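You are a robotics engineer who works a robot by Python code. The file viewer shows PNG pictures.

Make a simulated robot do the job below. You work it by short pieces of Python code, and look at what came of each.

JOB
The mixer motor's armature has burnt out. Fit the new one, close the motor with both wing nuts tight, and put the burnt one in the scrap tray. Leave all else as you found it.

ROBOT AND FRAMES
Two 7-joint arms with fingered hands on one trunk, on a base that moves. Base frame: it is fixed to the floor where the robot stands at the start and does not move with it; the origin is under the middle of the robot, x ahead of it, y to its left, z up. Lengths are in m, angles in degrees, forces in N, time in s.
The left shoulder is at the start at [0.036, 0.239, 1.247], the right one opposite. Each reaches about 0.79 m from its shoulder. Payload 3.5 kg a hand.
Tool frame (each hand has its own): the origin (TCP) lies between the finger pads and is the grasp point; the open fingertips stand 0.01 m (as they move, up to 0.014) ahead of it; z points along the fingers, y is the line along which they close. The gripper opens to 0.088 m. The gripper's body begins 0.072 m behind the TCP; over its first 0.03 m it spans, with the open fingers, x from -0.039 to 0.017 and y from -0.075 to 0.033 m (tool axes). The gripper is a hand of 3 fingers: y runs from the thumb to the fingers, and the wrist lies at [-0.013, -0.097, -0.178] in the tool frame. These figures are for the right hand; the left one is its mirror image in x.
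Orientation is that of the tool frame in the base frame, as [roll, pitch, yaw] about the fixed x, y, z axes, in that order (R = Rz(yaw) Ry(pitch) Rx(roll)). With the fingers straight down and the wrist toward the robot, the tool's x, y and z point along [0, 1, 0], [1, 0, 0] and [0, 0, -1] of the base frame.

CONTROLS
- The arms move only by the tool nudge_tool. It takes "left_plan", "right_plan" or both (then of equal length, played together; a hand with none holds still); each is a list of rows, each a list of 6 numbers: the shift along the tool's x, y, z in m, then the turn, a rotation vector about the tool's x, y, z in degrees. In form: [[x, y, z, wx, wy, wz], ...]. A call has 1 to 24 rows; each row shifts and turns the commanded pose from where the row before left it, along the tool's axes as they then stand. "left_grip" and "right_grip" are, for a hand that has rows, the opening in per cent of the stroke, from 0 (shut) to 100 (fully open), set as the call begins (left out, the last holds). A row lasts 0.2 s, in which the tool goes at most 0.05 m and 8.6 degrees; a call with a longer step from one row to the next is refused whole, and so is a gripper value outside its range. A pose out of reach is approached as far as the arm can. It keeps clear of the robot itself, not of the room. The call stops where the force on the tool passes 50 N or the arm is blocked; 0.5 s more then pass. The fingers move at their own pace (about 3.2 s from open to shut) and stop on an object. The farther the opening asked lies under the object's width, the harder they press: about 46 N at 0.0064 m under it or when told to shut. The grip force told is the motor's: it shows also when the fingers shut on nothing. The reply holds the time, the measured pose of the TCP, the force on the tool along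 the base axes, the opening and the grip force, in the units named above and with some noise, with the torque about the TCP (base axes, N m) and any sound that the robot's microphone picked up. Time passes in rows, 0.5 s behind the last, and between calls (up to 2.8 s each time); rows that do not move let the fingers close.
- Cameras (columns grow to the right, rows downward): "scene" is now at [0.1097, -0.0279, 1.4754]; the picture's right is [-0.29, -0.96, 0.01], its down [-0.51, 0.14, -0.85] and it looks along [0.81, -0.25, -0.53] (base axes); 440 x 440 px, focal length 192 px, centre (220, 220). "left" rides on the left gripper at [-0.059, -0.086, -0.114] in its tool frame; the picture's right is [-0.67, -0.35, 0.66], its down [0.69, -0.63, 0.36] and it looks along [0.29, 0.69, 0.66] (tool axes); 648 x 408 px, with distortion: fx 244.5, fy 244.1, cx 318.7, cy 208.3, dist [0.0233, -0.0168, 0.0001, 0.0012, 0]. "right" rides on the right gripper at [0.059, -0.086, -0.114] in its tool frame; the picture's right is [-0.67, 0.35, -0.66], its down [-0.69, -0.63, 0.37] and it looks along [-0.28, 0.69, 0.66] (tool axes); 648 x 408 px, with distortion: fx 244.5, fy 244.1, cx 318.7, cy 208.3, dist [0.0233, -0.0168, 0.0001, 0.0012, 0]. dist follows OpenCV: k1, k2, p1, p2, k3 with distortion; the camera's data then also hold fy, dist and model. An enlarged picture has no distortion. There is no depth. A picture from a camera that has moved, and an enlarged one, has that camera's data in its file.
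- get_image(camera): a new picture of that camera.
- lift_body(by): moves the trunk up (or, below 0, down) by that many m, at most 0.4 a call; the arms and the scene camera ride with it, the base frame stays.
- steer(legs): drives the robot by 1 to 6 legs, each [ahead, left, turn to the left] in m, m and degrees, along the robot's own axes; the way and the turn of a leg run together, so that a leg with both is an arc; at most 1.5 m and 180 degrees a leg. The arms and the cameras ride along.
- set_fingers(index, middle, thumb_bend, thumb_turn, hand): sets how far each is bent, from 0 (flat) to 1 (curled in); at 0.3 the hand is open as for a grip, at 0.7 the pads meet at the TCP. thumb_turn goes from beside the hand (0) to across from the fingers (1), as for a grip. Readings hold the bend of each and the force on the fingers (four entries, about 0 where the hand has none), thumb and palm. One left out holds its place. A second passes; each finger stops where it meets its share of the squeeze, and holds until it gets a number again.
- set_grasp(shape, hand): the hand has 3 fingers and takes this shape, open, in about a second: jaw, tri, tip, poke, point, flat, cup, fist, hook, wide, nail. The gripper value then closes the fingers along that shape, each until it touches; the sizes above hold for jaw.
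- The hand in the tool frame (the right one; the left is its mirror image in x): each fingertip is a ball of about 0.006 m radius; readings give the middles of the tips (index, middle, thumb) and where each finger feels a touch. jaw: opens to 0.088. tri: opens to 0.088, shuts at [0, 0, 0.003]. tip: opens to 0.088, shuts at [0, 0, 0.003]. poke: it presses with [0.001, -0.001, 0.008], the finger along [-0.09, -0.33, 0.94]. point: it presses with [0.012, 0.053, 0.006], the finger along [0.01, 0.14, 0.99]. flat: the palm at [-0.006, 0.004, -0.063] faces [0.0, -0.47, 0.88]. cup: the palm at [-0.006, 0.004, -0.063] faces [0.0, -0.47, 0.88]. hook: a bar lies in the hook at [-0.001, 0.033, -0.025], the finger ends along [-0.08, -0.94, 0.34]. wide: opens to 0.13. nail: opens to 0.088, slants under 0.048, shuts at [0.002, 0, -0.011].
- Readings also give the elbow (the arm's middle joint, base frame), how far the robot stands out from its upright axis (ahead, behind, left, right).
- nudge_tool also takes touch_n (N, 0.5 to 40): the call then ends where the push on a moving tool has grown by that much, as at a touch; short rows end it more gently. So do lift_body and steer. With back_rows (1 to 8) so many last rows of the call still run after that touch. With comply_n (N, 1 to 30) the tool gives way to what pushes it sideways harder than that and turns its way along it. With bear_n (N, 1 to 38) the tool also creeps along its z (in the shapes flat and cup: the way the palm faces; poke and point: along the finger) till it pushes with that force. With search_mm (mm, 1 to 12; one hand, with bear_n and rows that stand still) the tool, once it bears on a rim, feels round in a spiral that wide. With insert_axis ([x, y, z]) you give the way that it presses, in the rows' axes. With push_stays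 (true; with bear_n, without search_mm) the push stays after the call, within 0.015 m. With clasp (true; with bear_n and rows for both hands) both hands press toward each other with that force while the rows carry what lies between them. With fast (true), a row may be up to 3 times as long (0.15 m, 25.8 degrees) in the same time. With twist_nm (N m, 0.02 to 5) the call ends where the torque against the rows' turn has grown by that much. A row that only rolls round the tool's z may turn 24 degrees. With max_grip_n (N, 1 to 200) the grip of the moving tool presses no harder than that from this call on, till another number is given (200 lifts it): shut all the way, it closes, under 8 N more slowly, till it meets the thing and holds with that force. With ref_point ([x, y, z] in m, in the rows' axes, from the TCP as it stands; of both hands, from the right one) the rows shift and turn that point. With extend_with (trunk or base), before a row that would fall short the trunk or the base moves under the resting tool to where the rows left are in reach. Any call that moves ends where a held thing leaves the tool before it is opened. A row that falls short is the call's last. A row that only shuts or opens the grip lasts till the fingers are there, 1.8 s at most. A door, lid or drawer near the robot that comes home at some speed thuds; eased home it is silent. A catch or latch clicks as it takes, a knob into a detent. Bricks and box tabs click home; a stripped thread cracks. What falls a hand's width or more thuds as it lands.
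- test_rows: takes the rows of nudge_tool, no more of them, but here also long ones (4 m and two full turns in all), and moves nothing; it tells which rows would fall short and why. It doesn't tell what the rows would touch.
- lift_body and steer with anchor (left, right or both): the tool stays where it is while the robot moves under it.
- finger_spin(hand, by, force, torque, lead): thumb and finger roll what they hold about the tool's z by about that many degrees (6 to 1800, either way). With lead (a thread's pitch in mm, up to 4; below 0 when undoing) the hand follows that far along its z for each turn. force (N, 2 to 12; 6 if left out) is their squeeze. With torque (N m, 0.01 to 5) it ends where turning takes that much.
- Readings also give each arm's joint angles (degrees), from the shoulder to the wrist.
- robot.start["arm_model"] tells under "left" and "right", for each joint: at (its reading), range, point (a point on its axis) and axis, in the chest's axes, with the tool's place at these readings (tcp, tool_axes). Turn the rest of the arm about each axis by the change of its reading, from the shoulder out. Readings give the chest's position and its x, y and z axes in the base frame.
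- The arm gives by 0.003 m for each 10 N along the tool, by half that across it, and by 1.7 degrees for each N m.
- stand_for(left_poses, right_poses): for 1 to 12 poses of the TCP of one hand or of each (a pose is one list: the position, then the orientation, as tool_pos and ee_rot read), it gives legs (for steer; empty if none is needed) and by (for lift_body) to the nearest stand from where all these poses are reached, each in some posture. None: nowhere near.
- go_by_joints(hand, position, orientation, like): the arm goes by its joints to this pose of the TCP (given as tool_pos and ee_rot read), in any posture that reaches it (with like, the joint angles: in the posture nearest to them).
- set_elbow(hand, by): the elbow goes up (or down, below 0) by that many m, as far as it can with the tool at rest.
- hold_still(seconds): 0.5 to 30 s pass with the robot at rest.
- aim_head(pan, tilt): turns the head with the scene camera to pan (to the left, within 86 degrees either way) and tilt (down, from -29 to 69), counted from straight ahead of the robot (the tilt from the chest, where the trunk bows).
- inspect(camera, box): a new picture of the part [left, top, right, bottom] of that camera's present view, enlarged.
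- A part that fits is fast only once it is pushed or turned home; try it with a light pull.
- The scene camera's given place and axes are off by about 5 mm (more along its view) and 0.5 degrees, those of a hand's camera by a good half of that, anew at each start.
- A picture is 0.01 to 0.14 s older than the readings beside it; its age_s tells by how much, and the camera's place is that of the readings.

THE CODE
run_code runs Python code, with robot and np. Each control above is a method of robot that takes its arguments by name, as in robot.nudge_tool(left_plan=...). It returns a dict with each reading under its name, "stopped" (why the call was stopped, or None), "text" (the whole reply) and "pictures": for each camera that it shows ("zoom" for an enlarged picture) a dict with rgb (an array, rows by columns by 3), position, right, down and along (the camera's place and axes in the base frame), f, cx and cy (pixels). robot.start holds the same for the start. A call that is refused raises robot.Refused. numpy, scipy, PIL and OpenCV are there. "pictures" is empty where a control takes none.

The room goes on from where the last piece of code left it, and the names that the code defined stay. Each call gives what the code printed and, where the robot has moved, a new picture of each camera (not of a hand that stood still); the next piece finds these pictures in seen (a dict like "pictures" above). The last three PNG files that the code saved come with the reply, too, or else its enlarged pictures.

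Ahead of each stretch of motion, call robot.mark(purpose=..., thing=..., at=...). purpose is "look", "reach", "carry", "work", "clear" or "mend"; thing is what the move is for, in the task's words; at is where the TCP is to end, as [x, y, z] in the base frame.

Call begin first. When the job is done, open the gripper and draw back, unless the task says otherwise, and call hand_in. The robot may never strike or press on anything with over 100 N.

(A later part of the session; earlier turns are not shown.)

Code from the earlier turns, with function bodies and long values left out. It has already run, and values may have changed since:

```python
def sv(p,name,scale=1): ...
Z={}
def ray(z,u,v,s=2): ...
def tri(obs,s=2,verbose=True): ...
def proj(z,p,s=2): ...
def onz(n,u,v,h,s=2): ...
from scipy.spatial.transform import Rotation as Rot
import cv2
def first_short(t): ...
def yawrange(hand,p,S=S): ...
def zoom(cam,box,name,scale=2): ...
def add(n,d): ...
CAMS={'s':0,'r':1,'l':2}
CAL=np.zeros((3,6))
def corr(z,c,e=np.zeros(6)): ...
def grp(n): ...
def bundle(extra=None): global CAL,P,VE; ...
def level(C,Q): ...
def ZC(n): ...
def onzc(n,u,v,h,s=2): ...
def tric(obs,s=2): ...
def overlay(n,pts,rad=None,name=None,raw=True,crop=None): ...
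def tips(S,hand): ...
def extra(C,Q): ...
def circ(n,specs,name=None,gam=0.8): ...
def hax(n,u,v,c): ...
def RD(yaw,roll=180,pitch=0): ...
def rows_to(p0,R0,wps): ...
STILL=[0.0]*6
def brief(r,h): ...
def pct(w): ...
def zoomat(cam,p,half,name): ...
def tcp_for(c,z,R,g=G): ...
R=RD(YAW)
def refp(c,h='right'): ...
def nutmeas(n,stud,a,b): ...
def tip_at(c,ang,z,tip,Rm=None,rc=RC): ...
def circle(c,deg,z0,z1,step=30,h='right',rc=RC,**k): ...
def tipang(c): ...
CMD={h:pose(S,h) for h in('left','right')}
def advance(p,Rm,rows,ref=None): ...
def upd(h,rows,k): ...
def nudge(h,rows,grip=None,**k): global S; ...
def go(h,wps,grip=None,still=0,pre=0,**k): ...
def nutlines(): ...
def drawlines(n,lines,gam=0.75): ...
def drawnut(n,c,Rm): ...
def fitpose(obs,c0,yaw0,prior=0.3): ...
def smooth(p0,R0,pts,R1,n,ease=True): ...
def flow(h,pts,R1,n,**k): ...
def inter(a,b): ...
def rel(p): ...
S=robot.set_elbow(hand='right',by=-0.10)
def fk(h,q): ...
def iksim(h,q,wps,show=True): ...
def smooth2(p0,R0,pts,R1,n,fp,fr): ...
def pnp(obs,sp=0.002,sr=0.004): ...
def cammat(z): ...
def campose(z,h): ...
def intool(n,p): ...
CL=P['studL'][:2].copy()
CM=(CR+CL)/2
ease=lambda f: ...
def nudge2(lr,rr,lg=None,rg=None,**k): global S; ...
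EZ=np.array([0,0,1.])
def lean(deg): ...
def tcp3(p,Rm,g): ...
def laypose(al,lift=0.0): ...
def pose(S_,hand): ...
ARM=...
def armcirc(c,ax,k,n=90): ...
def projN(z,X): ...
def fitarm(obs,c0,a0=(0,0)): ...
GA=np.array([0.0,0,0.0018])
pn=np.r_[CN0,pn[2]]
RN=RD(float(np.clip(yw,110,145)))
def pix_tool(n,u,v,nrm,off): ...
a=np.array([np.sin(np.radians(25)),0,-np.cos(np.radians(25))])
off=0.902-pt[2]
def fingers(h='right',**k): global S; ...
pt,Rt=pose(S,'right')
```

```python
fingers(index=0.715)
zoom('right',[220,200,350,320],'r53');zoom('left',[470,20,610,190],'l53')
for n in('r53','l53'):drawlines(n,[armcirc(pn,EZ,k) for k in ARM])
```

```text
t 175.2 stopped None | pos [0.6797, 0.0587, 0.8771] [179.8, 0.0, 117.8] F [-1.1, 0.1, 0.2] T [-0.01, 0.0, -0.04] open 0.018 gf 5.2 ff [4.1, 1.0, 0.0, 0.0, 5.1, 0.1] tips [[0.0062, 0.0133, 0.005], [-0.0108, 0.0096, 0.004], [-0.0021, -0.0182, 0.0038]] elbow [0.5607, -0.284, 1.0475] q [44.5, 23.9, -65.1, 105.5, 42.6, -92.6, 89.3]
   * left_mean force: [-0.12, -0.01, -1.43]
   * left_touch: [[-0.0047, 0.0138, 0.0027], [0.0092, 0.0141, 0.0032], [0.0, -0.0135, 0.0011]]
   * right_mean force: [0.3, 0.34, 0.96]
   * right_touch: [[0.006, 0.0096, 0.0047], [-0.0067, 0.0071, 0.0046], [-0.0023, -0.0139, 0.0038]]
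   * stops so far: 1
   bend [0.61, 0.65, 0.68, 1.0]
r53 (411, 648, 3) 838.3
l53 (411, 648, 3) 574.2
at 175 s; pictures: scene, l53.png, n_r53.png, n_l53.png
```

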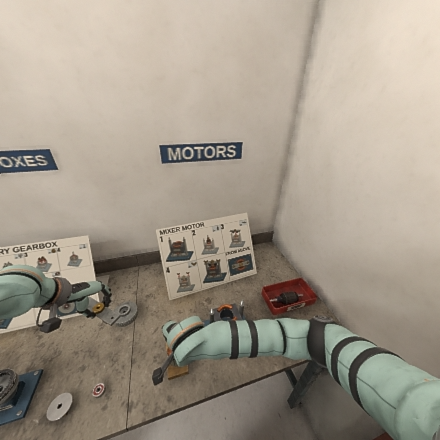

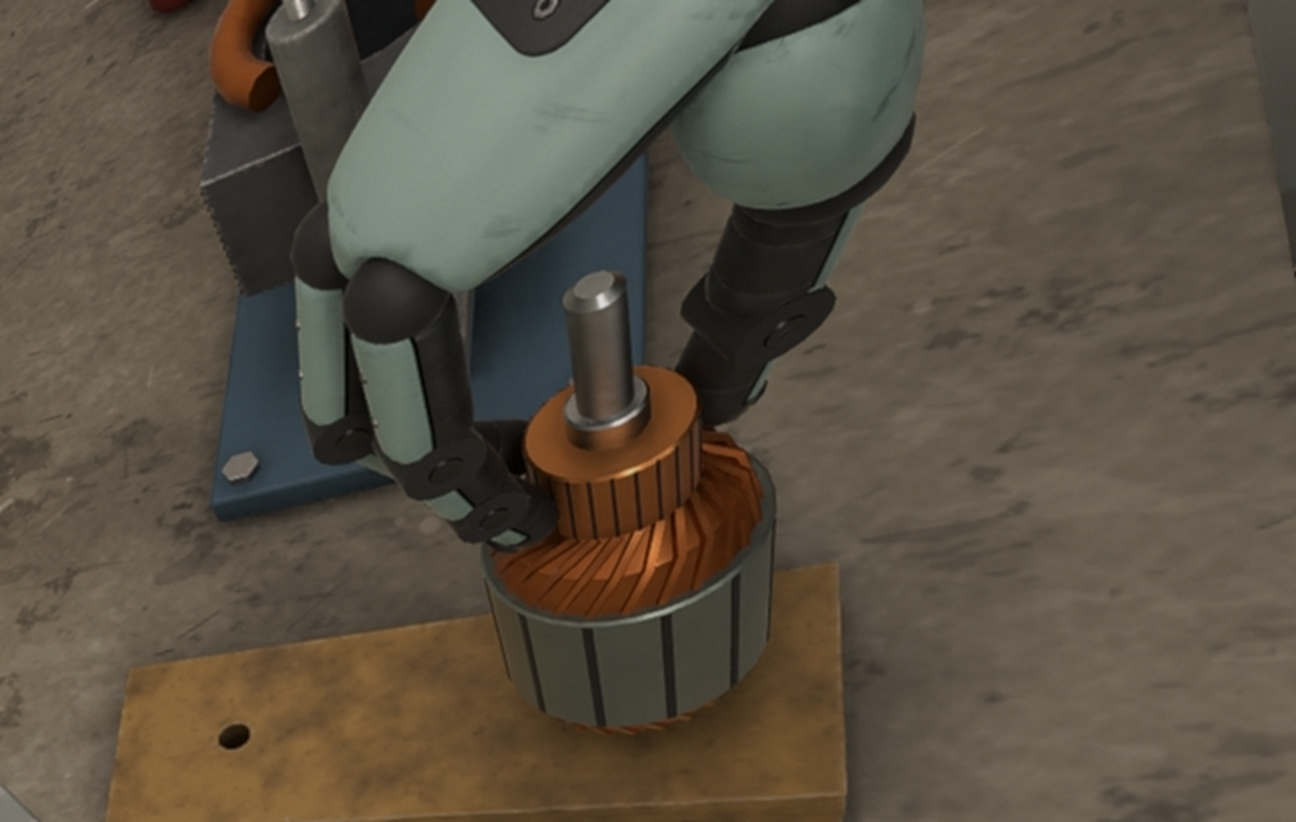

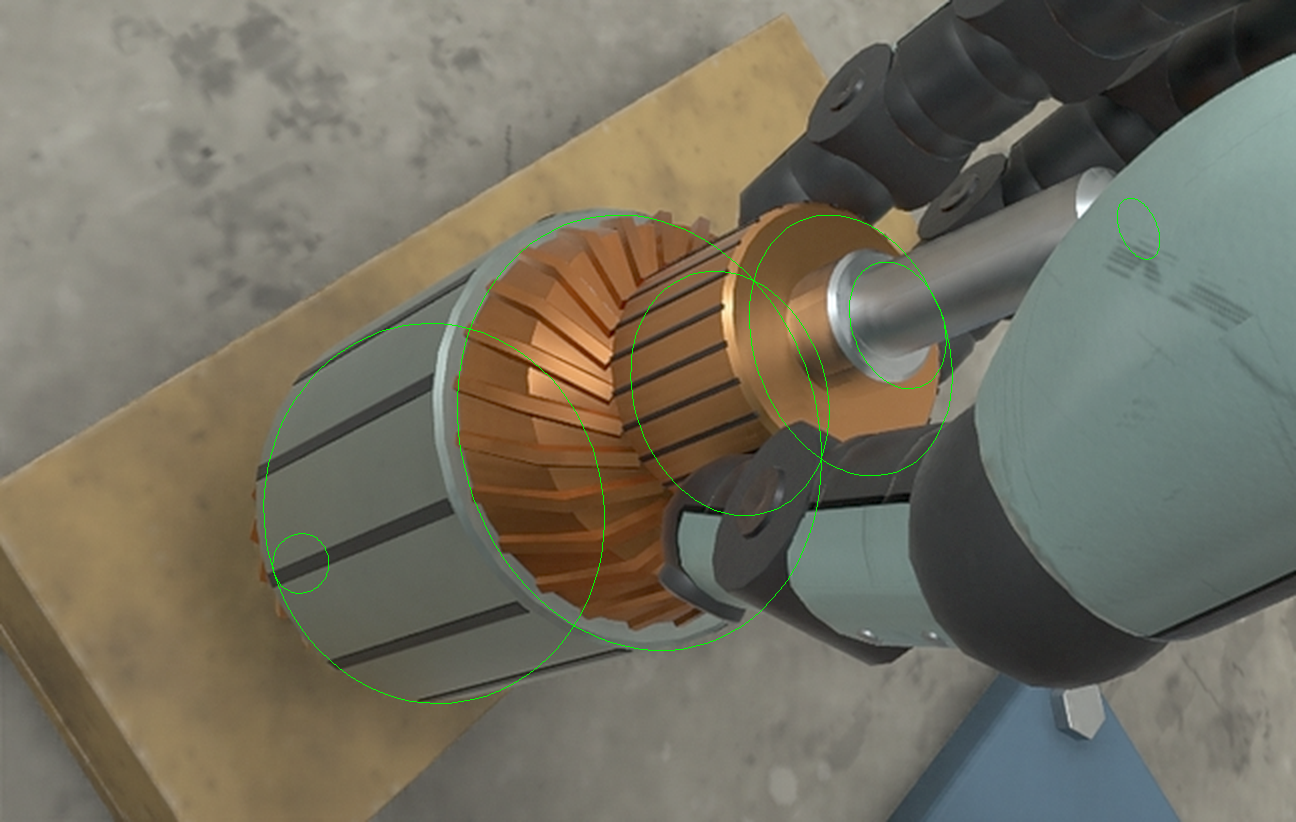

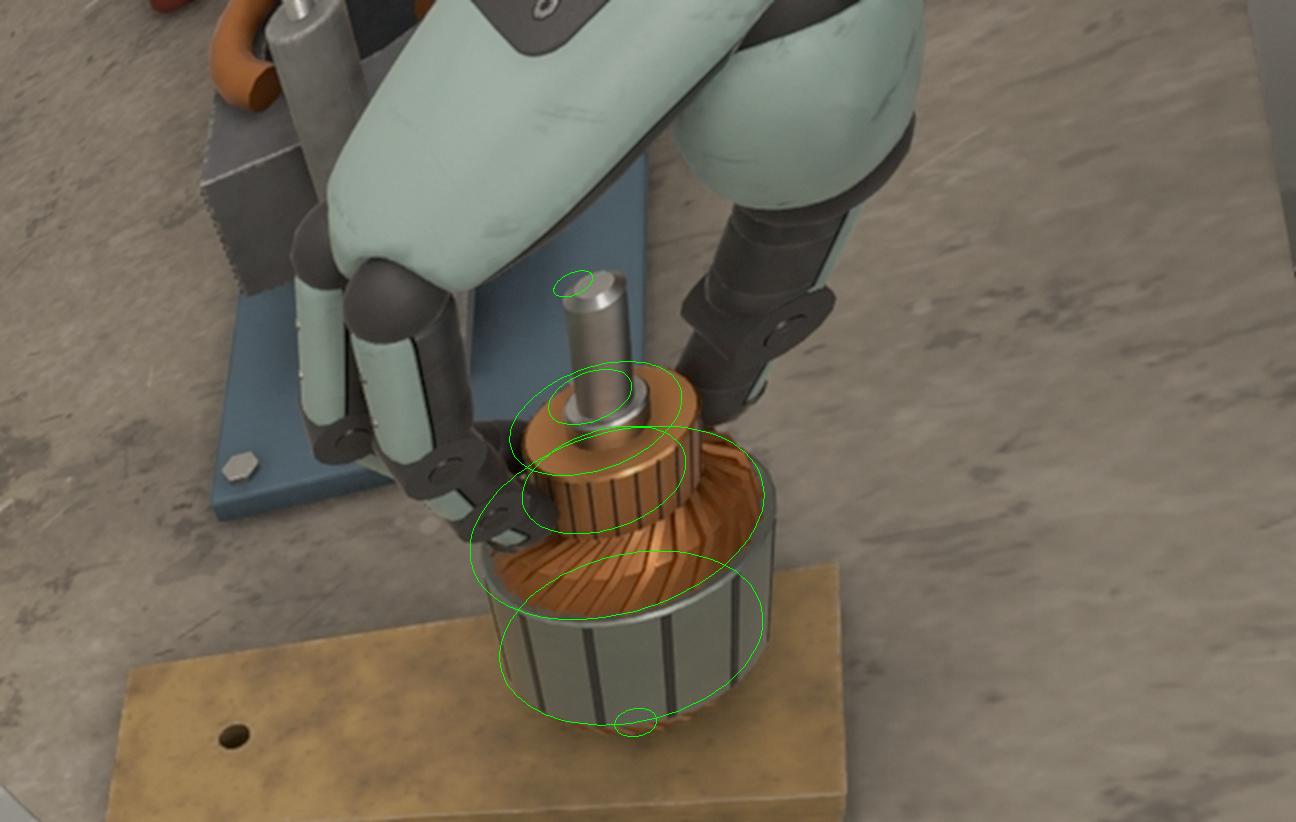

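```python
nudge('right',[[0.0010,0.0,0,0,0,0]]+[STILL]*3,grip=pct(0.028))
zoom('right',[220,200,350,320],'r54');pt,Rt=pose(S,'right');print(Rt.T@(pn-pt))
drawlines('r54',[armcirc(pn,EZ,k) for k in ARM])
```

```text
t 176.4 stopped None | pos [0.6812, 0.0585, 0.8766] [179.9, 0.1, 117.7] F [0.4, 1.0, -0.5] T [0.0, 0.01, -0.02] open 0.0287 gf 0.1 ff [0.0, 0.0, 0.0, 0.1, 0.0, 0.0] tips [[0.0063, 0.021, 0.0021], [-0.0097, 0.0202, 0.0029], [0.0001, -0.022, 0.0028]] elbow [0.5658, -0.2844, 1.0452] q [44.6, 23.7, -65.1, 105.3, 42.7, -92.6, 89.2]
   * left_mean force: [0.07, 0.0, -1.6]
   * left_touch: [[-0.0052, 0.0141, 0.0031], [0.0082, 0.013, 0.003], [-0.0008, -0.0134, 0.0019]]
   * right_mean force: [0.03, 0.1, -0.23]
   * right joints allow a turn about the tool's z of: [60.0, -290.0]
   * stops so far: 1
   dev mm [-0.7 -0.9 -0.6] deg [ 0.1 -0.2  0.1]
r54 (411, 648, 3) 838.3
[-0.0009  0.0008  0.0011]
at 177 s; pictures: scene, right, r54.png, n_r54.png
```

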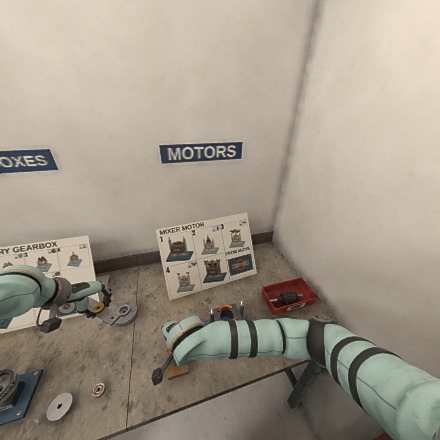

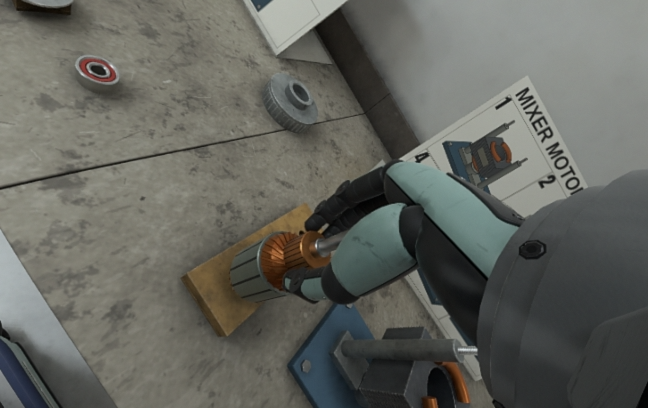

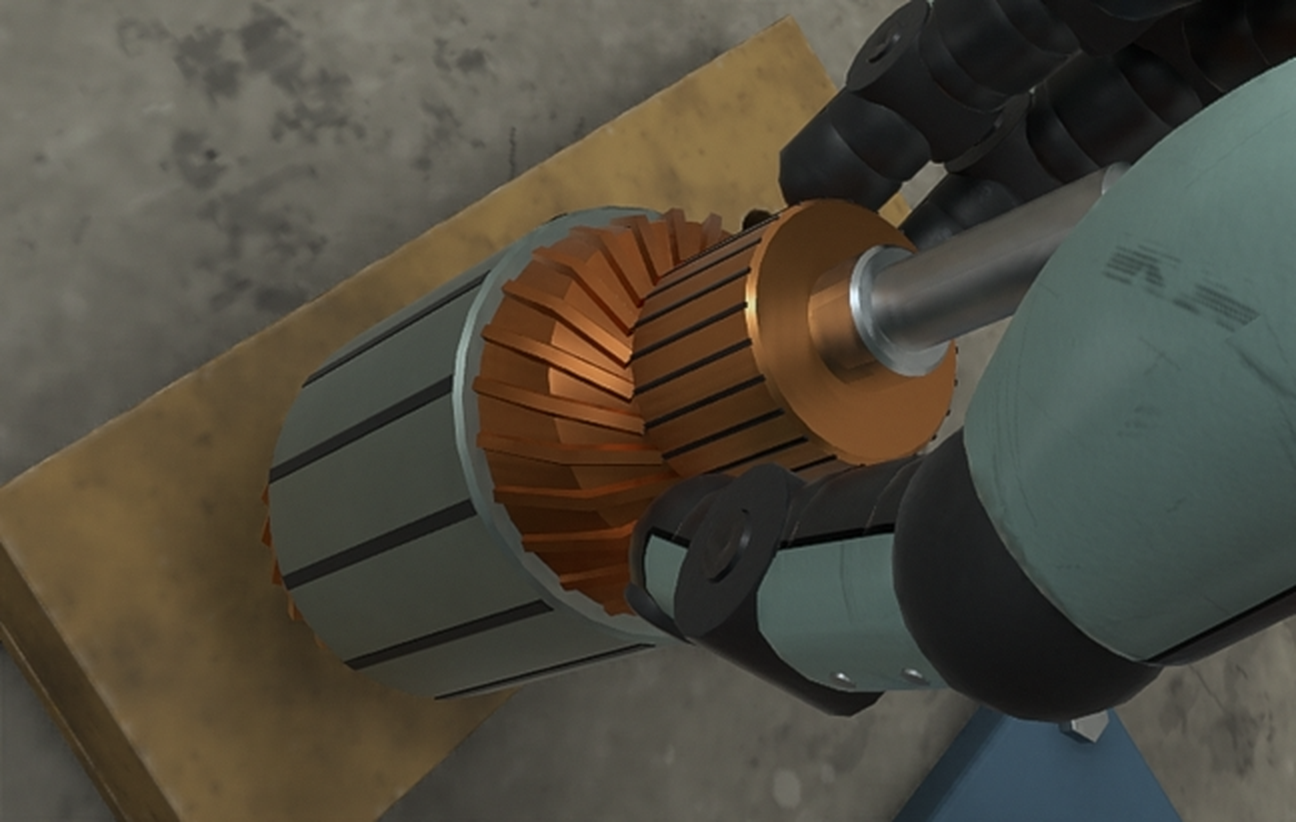

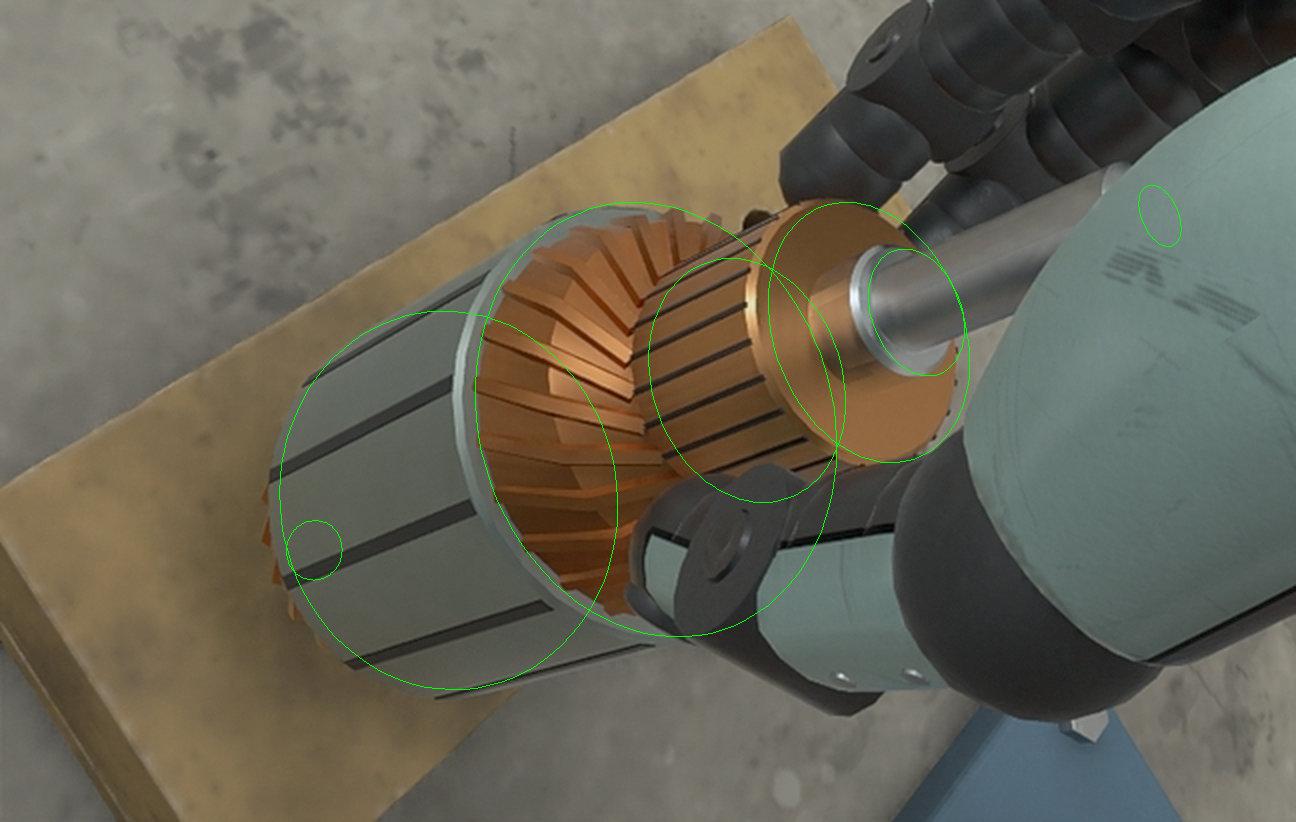

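```python
print(pix_tool('r54',902,310,[0,0,-1],0.0135))
nudge('right',[[0.0013,0.0,0,0,0,0]]+[STILL]*6,grip=0,max_grip_n=17)
zoom('right',[220,200,350,320],'r55');pt,Rt=pose(S,'right');print(Rt.T@(pn-pt))
```

```text
[ 0.0003  0.     -0.0135]
t 178.3 stopped None | pos [0.6796, 0.0596, 0.8767] [179.9, 0.1, 117.7] F [0.3, 1.0, 0.2] T [0.0, -0.03, -0.03] open 0.0164 gf 11.8 ff [7.5, 5.0, 0.1, 0.1, 11.2, 0.1] tips [[0.0051, 0.0155, 0.0035], [-0.0084, 0.0149, 0.0042], [-0.0001, -0.0144, 0.0019]] elbow [0.5599, -0.2796, 1.0446] q [44.6, 23.4, -65.1, 105.3, 42.7, -92.9, 89.4]
   * left_mean force: [-0.31, -0.19, -1.11]
   * left_touch: [[-0.0047, 0.0137, 0.0033], [0.0081, 0.0145, 0.0028], [-0.0007, -0.0143, 0.0017]]
   * right_mean force: [-0.08, 0.15, 0.11]
   * right_touch: [[0.0029, 0.0122, 0.0043], [-0.0075, 0.0112, 0.0042], [0.0001, -0.0108, 0.0024]]
   * right joints allow a turn about the tool's z of: [60.0, -290.0]
   * stops so far: 1
   dev mm [0.3 0.5 0.4] deg [-0.1  0.1  0. ]
r55 (411, 648, 3) 838.3
[-0.0028 -0.0004  0.0021]
at 178 s; pictures: scene, right, r55.png
```

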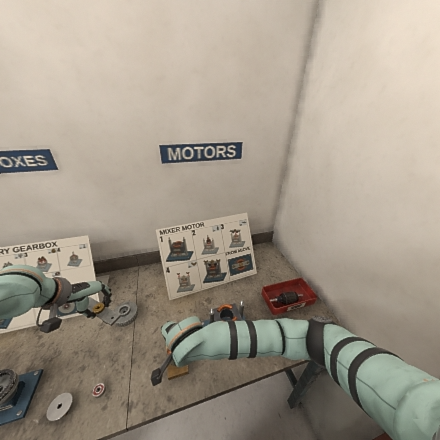

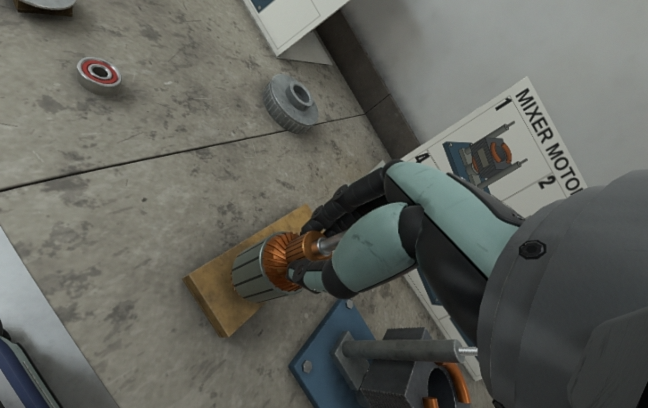

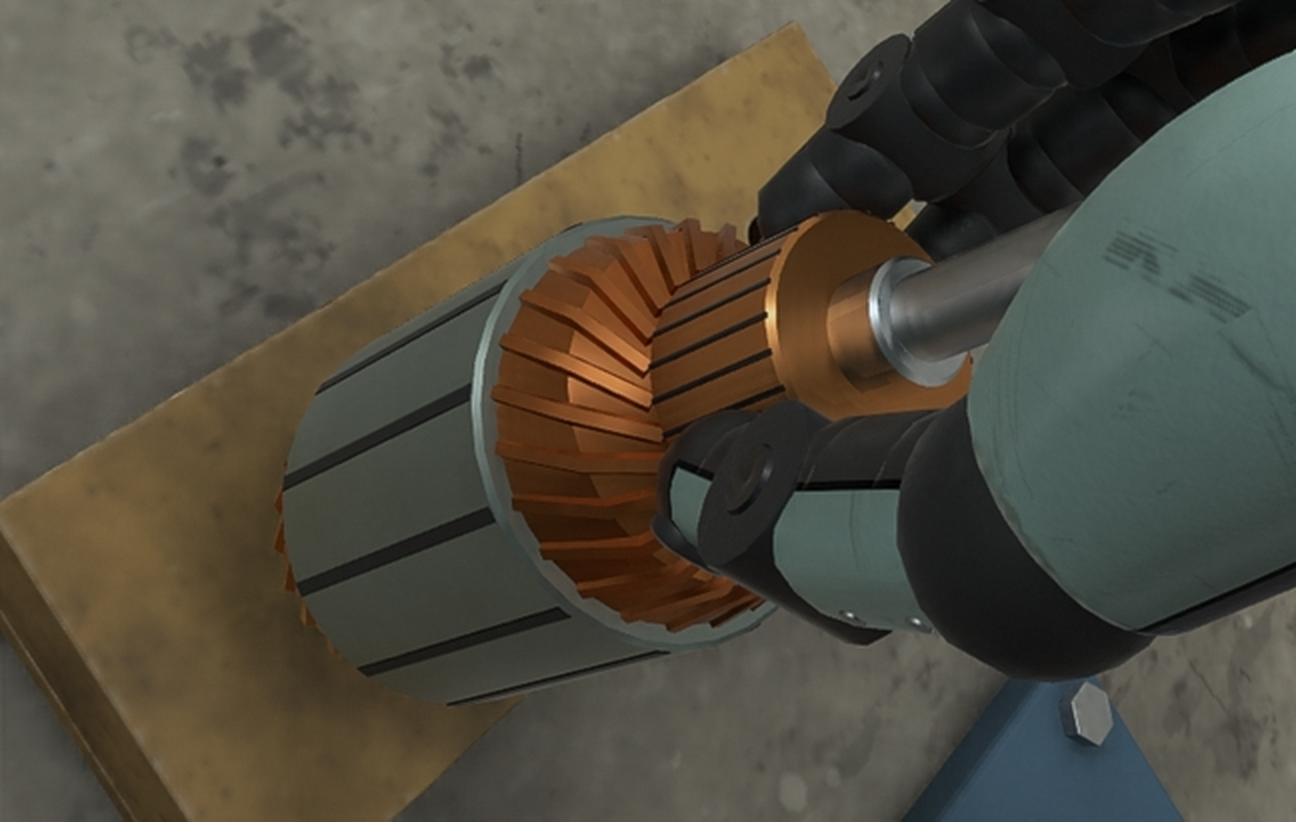

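```python
print(pix_tool('r55',921,321,[0,0,-1],0.0135))
robot.mark(purpose='carry',thing='new armature',at=list(tcp3(np.r_[CM,0.886],RN,GA)))
nudge('right',[[0,0,-0.002,0,0,0]]*3+[STILL]*3)
zoom('right',[220,200,350,320],'r56');zoom('left',[470,20,610,190],'l56')
```

```text
[-0.0019  0.0006 -0.0135]
t 179.6 stopped None | pos [0.6798, 0.0599, 0.8794] [179.9, 0.1, 117.7] F [0.0, -1.0, -7.3] T [0.02, 0.05, 0.02] open 0.0158 gf 17.1 ff [10.1, 6.6, 0.1, 0.1, 15.3, 0.0] tips [[0.0052, 0.0139, 0.0032], [-0.0095, 0.015, 0.003], [-0.0001, -0.0144, 0.0019]] elbow [0.565, -0.283, 1.0437] q [44.6, 23.5, -64.8, 105.8, 43.2, -93.7, 89.6]
   * left_mean force: [0.03, 0.07, -1.61]
   * left_touch: [[-0.0054, 0.0138, 0.0029], [0.0077, 0.0141, 0.0036], [-0.0011, -0.0141, 0.0023]]
   * right_mean force: [0.09, 0.0, -8.06]
   * right_touch: [[0.0041, 0.0126, 0.0025], [-0.0082, 0.012, 0.0029], [-0.0002, -0.0102, 0.002]]
   * right joints allow a turn about the tool's z of: [60.0, -290.0]
   * stops so far: 1
   dev mm [ 0.5 -0.1 -2.3] deg [ 0.1 -0.1  0.1]
r56 (411, 648, 3) 838.3
l56 (411, 648, 3) 574.2
at 180 s; pictures: scene, r56.png, l56.png
```

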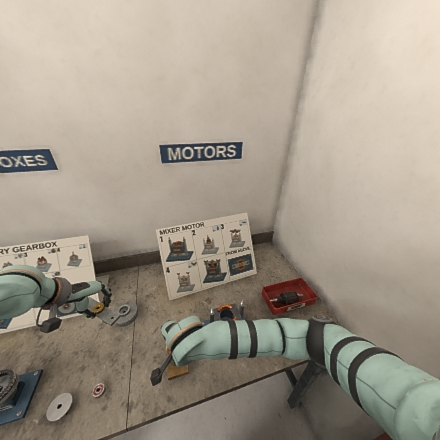

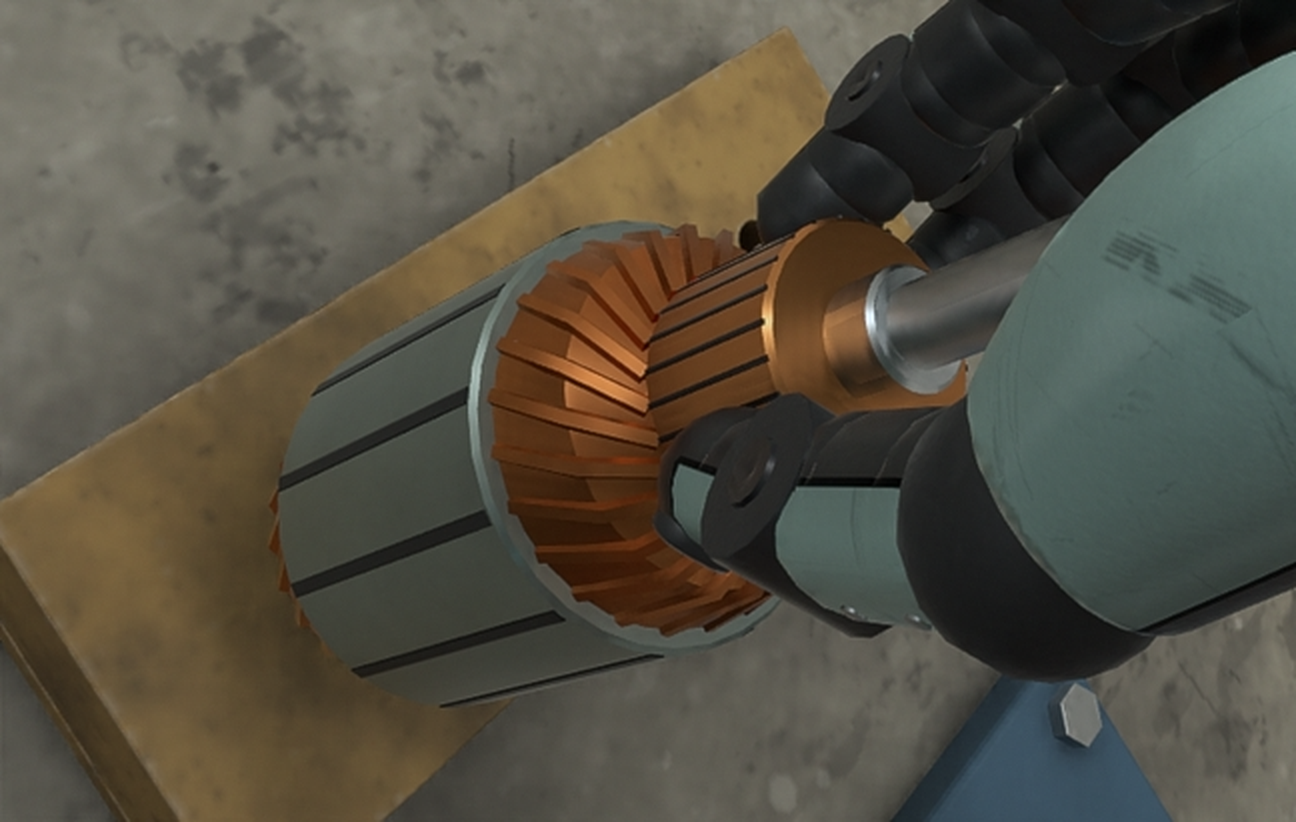

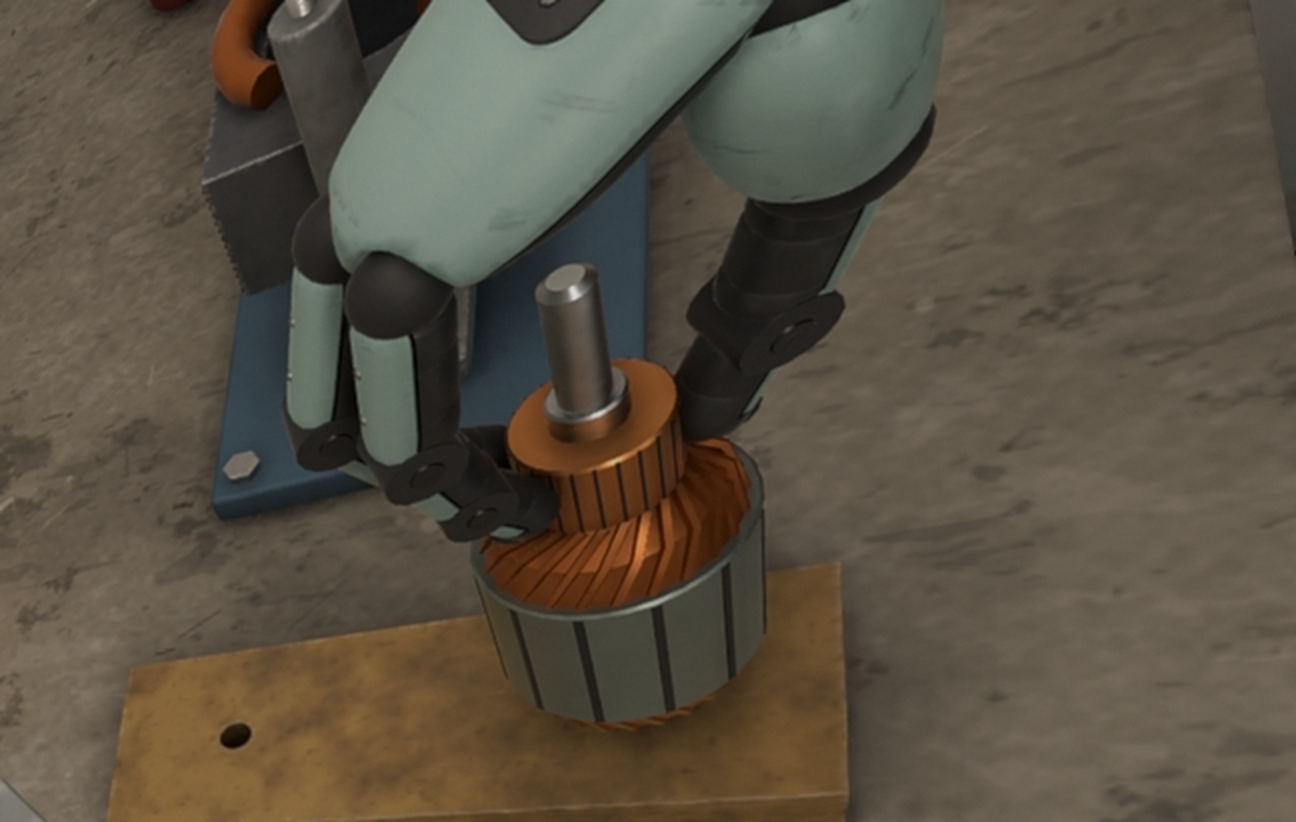

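```python
def shift(a,b,box=(420,120,490,210)):
    A=cv2.cvtColor(Z[a]['rgb'].astype(np.uint8),cv2.COLOR_RGB2GRAY);B=cv2.cvtColor(Z[b]['rgb'].astype(np.uint8),cv2.COLOR_RGB2GRAY)
    A=cv2.resize(A,None,fx=4,fy=4,interpolation=cv2.INTER_CUBIC);B=cv2.resize(B,None,fx=4,fy=4,interpolation=cv2.INTER_CUBIC)
    l,t,r_,b_=[4*v for v in box];m=cv2.matchTemplate(B,A[t:b_,l:r_],cv2.TM_CCOEFF_NORMED);_,mx,_,loc=cv2.minMaxLoc(m)
    return (loc[0]-l)/2,(loc[1]-t)/2,round(mx,2)
nudge('right',[[0,0,-0.001,0,0,0]]*3+[STILL]*7)
zoom('right',[220,200,350,320],'r57');BX=(375,115,465,195);BX2=(135,200,260,345)
print(shift('r55','r56',BX),shift('r56','r57',BX),shift('r55','r56',BX2),shift('r56','r57',BX2))
```

```text
t 181.7 stopped None | pos [0.6787, 0.0601, 0.8846] [179.9, 0.1, 117.7] F [0.4, 0.1, -8.8] T [0.03, 0.0, 0.02] open 0.0158 gf 17.3 ff [10.1, 6.5, 0.1, 0.1, 15.2, 0.1] tips [[0.0052, 0.0139, 0.0032], [-0.0095, 0.015, 0.003], [-0.0001, -0.0144, 0.0019]] elbow [0.5675, -0.2826, 1.0477] q [44.8, 23.6, -64.3, 106.6, 44.1, -94.7, 89.8]
   * left_mean force: [0.05, -0.12, -1.3]
   * left_touch: [[-0.0054, 0.0145, 0.0034], [0.0094, 0.0126, 0.0028], [-0.0013, -0.0138, 0.0019]]
   * right_mean force: [-0.18, 0.13, -8.1]
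   * right_touch: [[0.0041, 0.0119, 0.0029], [-0.0082, 0.0118, 0.0023], [-0.0005, -0.011, 0.0021]]
   * right joints allow a turn about the tool's z of: [60.0, -290.0]
   * stops so far: 1
   dev mm [ 0.8 -0.5  3.2] deg [-0.1  0.  -0.1]
r57 (411, 648, 3) 838.3
(-3.5, 7.5, 0.98) (0.0, 0.0, 0.98) (-4.0, 2.0, 0.97) (0.0, -1.0, 0.98)
at 182 s; pictures: scene, right, r57.png
```

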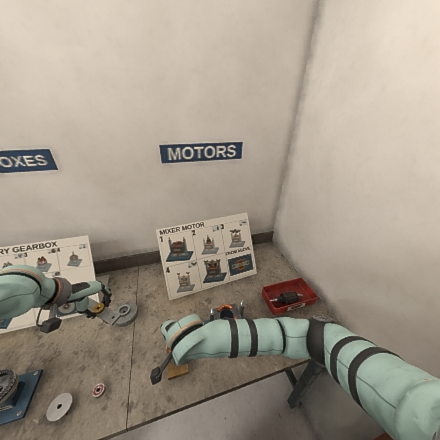

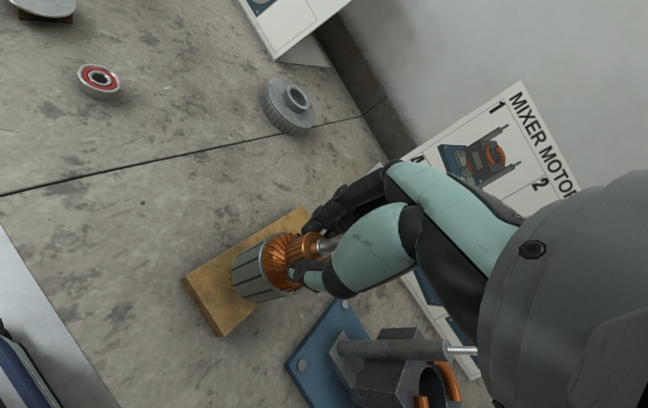

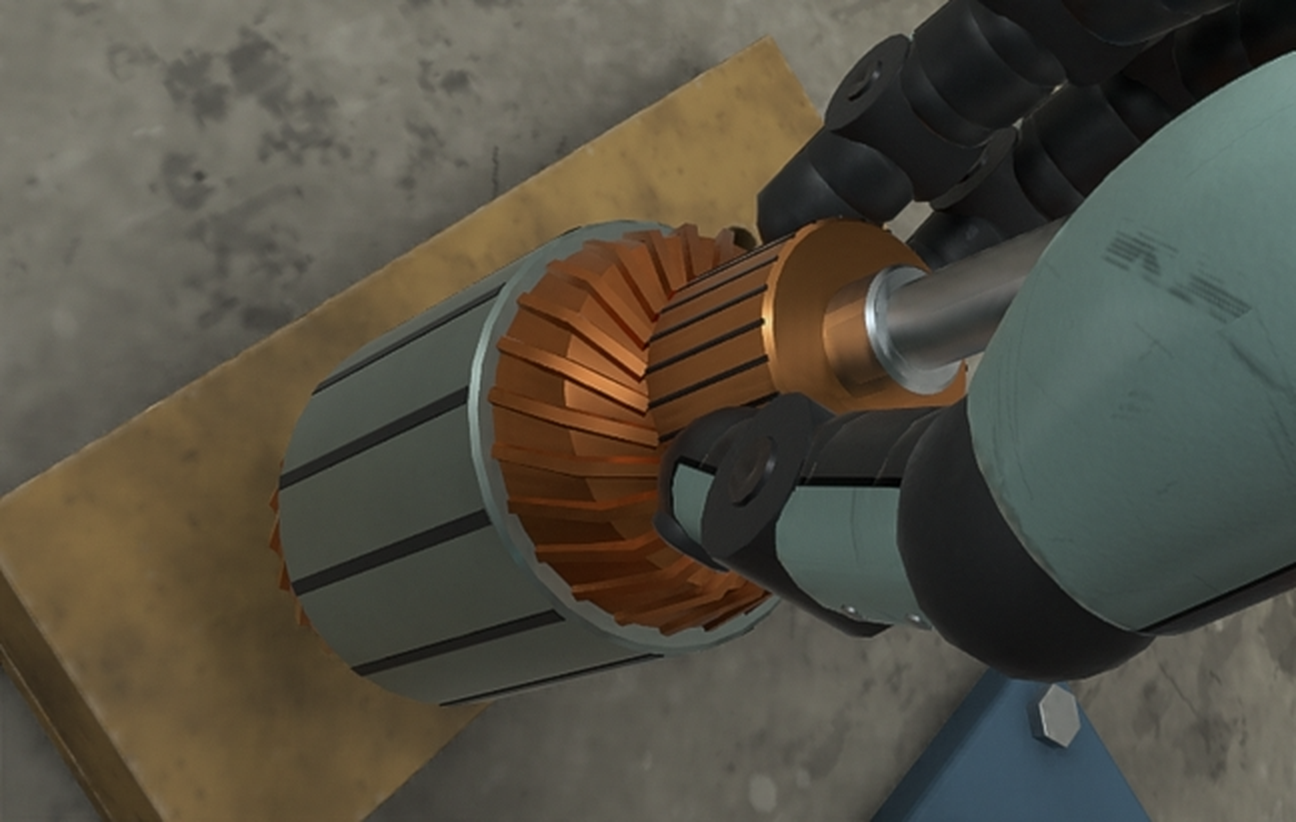

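```python
GA=np.array([-0.002,0.0,0.0021]);p0=CMD['right'][0]
def upd(h,rows,k):
    p,Rm=advance(*CMD[h],rows,k.get('ref_point'));pm,Rs=pose(S,h)
    print('   dev mm',np.round(1000*(pm-p),1),'deg',np.round(np.degrees(Rot.from_matrix(Rm.T@Rs).as_rotvec()),1),'campose',pm)
    w=1.0 if (S['stopped'] or 'bear_n' in k or 'comply_n' in k or np.linalg.norm(pm-p)>0.006) else 0.4
    CMD[h]=(p+w*(pm-p),Rm@Rot.from_rotvec(w*Rot.from_matrix(Rm.T@Rs).as_rotvec()).as_matrix())
tg=tcp3(np.r_[CM,1.0],R,GA)
w=[(p0+[0,0,0.016],CMD['right'][1],4)]
w+=smooth2(w[0][0],w[0][1],[[p0[0],p0[1],0.98],[p0[0],p0[1]-0.02,1.02],[0.70,-0.105,1.02],tg],R,20,lambda f:0.25*f+0.75*(3*f**2-2*f**3),lambda f:ease(f))
o=iksim('right',S['right_joint angles'],w);print(rel(o[-1][1]),min(np.linalg.norm(np.array(p)[:2]-CL) for p,_,_ in w))
t=robot.test_rows(right_plan=rows_to(*CMD['right'],w))['text'];print(t)
if t.startswith('every') and min(rel(e)[1] for _,e in o)>-0.44:
    go('right',w)
    zoom('right',[220,200,350,320],'r58');print(shift('r57','r58',BX),shift('r57','r58',BX2))
    zoomat('scene',np.r_[CM,0.93],38,'s58');zoom('left',[420,0,560,110],'l58');zoom('right',[170,190,350,380],'r59')
```

```text
elbow rel y min -0.404 last [ 0.5563 -0.3843  1.0833] q [  40.   43.  -36.  120.   67. -114.   93.]
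[ 0.2292 -0.4014] 0.047028055881222955
every row is in reach
right fingertips at the last pose, as now bent (base frame): [[0.773, -0.104, 0.998], [0.776, -0.119, 0.997], [0.745, -0.113, 0.998]]
t 187.5 stopped None | pos [0.7601, -0.111, 0.9996] [-179.8, -0.1, 98.3] F [-0.6, 0.9, -7.1] T [0.01, 0.02, 0.01] open 0.0144 gf 17.7 ff [9.7, 6.8, 0.0, 0.1, 14.8, 0.0] tips [[0.0061, 0.0143, 0.0036], [-0.0095, 0.015, 0.003], [0.0004, -0.0153, 0.0028]] elbow [0.5556, -0.3878, 1.0853] q [40.2, 43.3, -36.5, 120.3, 67.7, -113.7, 94.1]
   * left_touch: [[-0.005, 0.0139, 0.0039], [0.0091, 0.0143, 0.0033], [0.0, -0.0137, 0.0024]]
   * right_touch: [[0.0038, 0.011, 0.003], [-0.0078, 0.012, 0.0027], [-0.0014, -0.0117, 0.0033]]
   * right joints allow a turn about the tool's z of: [30.0, -170.0]
   * stops so far: 1
   dev mm [-0.8 -0.5 -1.4] deg [0.3 0.2 0.3] campose [ 0.7595 -0.1107  1.0007]
r58 (411, 648, 3) 838.3
(-3.5, 6.0, 0.88) (-3.0, 8.0, 0.73)
s58 (440, 440, 3) 1111.0
l58 (411, 648, 3) 890.4
r59 (411, 648, 3) 530.8
at 188 s; pictures: scene, right, s58.png, l58.png, r59.png
```

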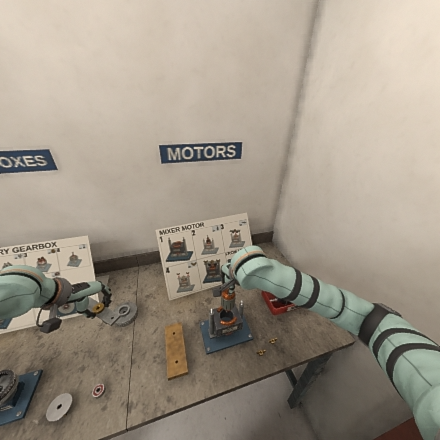

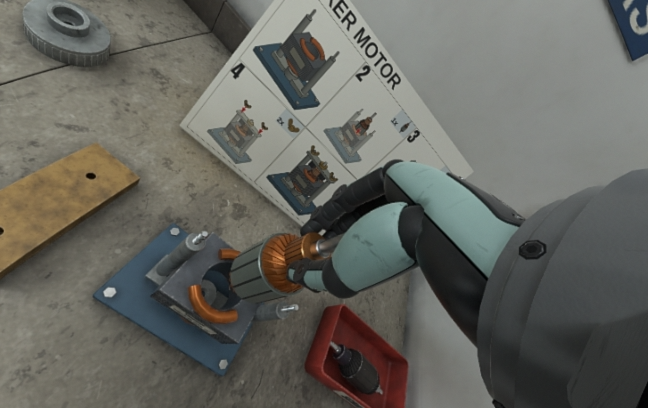

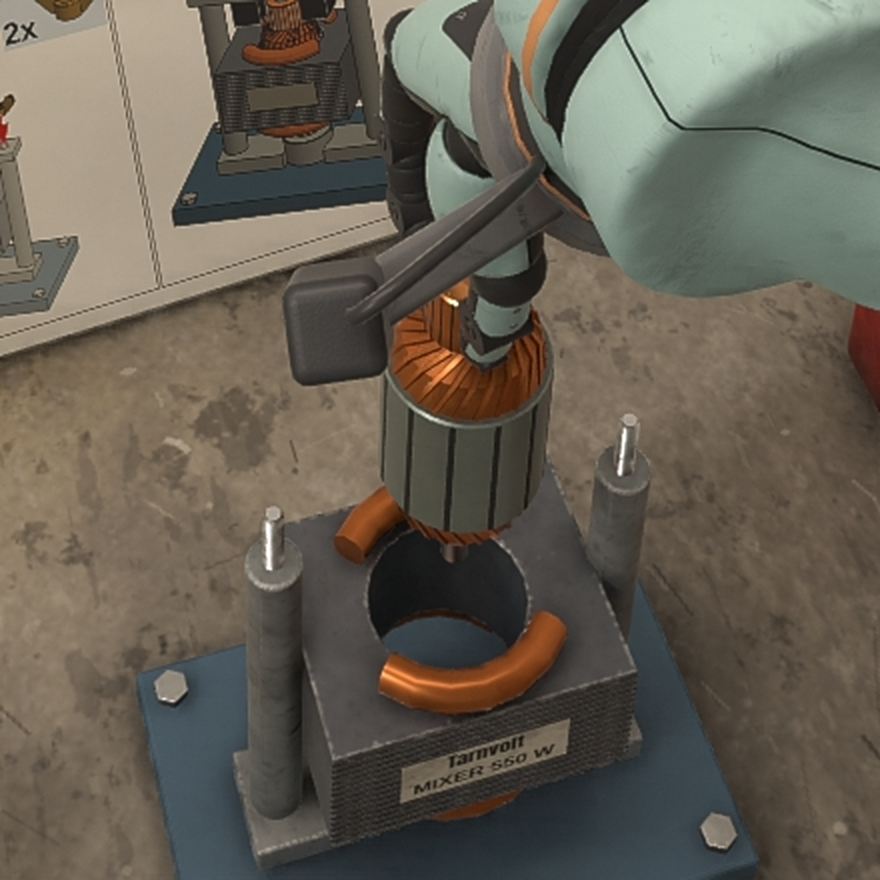

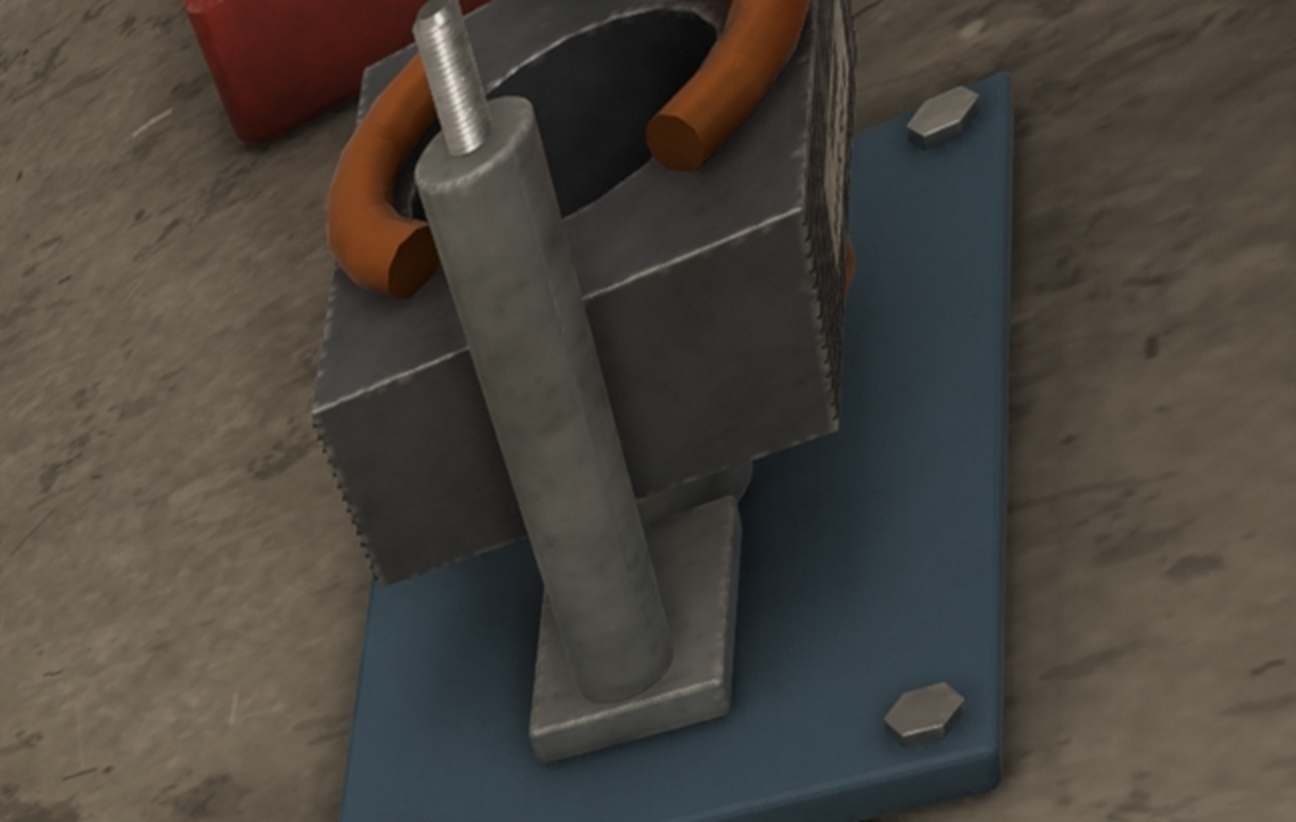

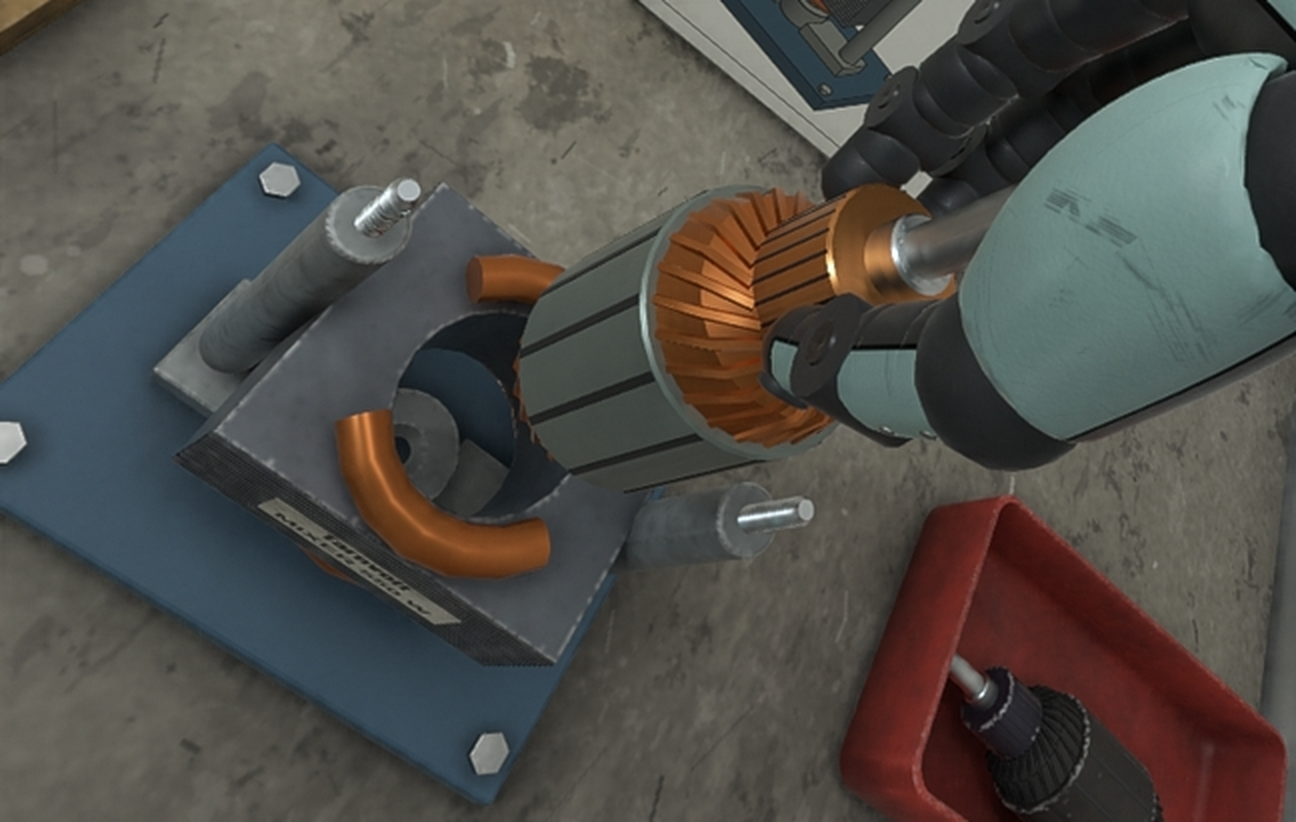

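```python
print(pnp([('studL','r59',(407,190)),('studR','r59',(806,510)),('boltBL','r59',(280,179)),('boltFR','r59',(490,753))]))
print(pnp([('studL','s58',(273,513)),('studR','s58',(629,420)),('boltBL','s58',(171,686)),('boltFR','s58',(718,831))]))
ca,axa=fitarm([('r59','col',[(891,250),(915,215),(932,296)]),('r59','ct',[(826,250),(880,185),(836,290),(845,200),(920,205)]),('r59','kt',[(639,305),(670,220),(740,186),(660,385),(770,461)]),('r59','kb',[(520,357),(542,295),(528,425),(568,474),(622,492)]),
 ('s58','kt',[(385,380),(415,414),(470,426),(525,412),(553,365)]),('s58','kb',[(408,514),(447,533),(492,530),(528,507)])],np.r_[CM,0.998])
print('off at core bottom',(ca+axa*-0.068)[:2]-CM,'tip',(ca+axa*-0.109)[:2]-CM,'grip',ca[:2]-CM)
circ('r59',[(CM,0.8625,0.024),(CM,0.795,0.015)])
```

```text
[ 0.0001  0.0007  0.0011 -0.001   0.0005 -0.0009]
[ 0.0003  0.0006 -0.0003  0.0009 -0.0001 -0.0011]
comm centre [ 0.759  -0.1134  0.9979] axis [ 0.0087 -0.002   1.    ] tilt 0.5 rms 1.5 tip [ 0.758  -0.1132  0.889 ] top [ 0.7594 -0.1135  1.0412]
off at core bottom [-0.0022 -0.0011] tip [-0.0026 -0.0011] grip [-0.0017 -0.0013]
at 188 s; pictures: n_r59.png, n_s58.png, c_r59.png
```

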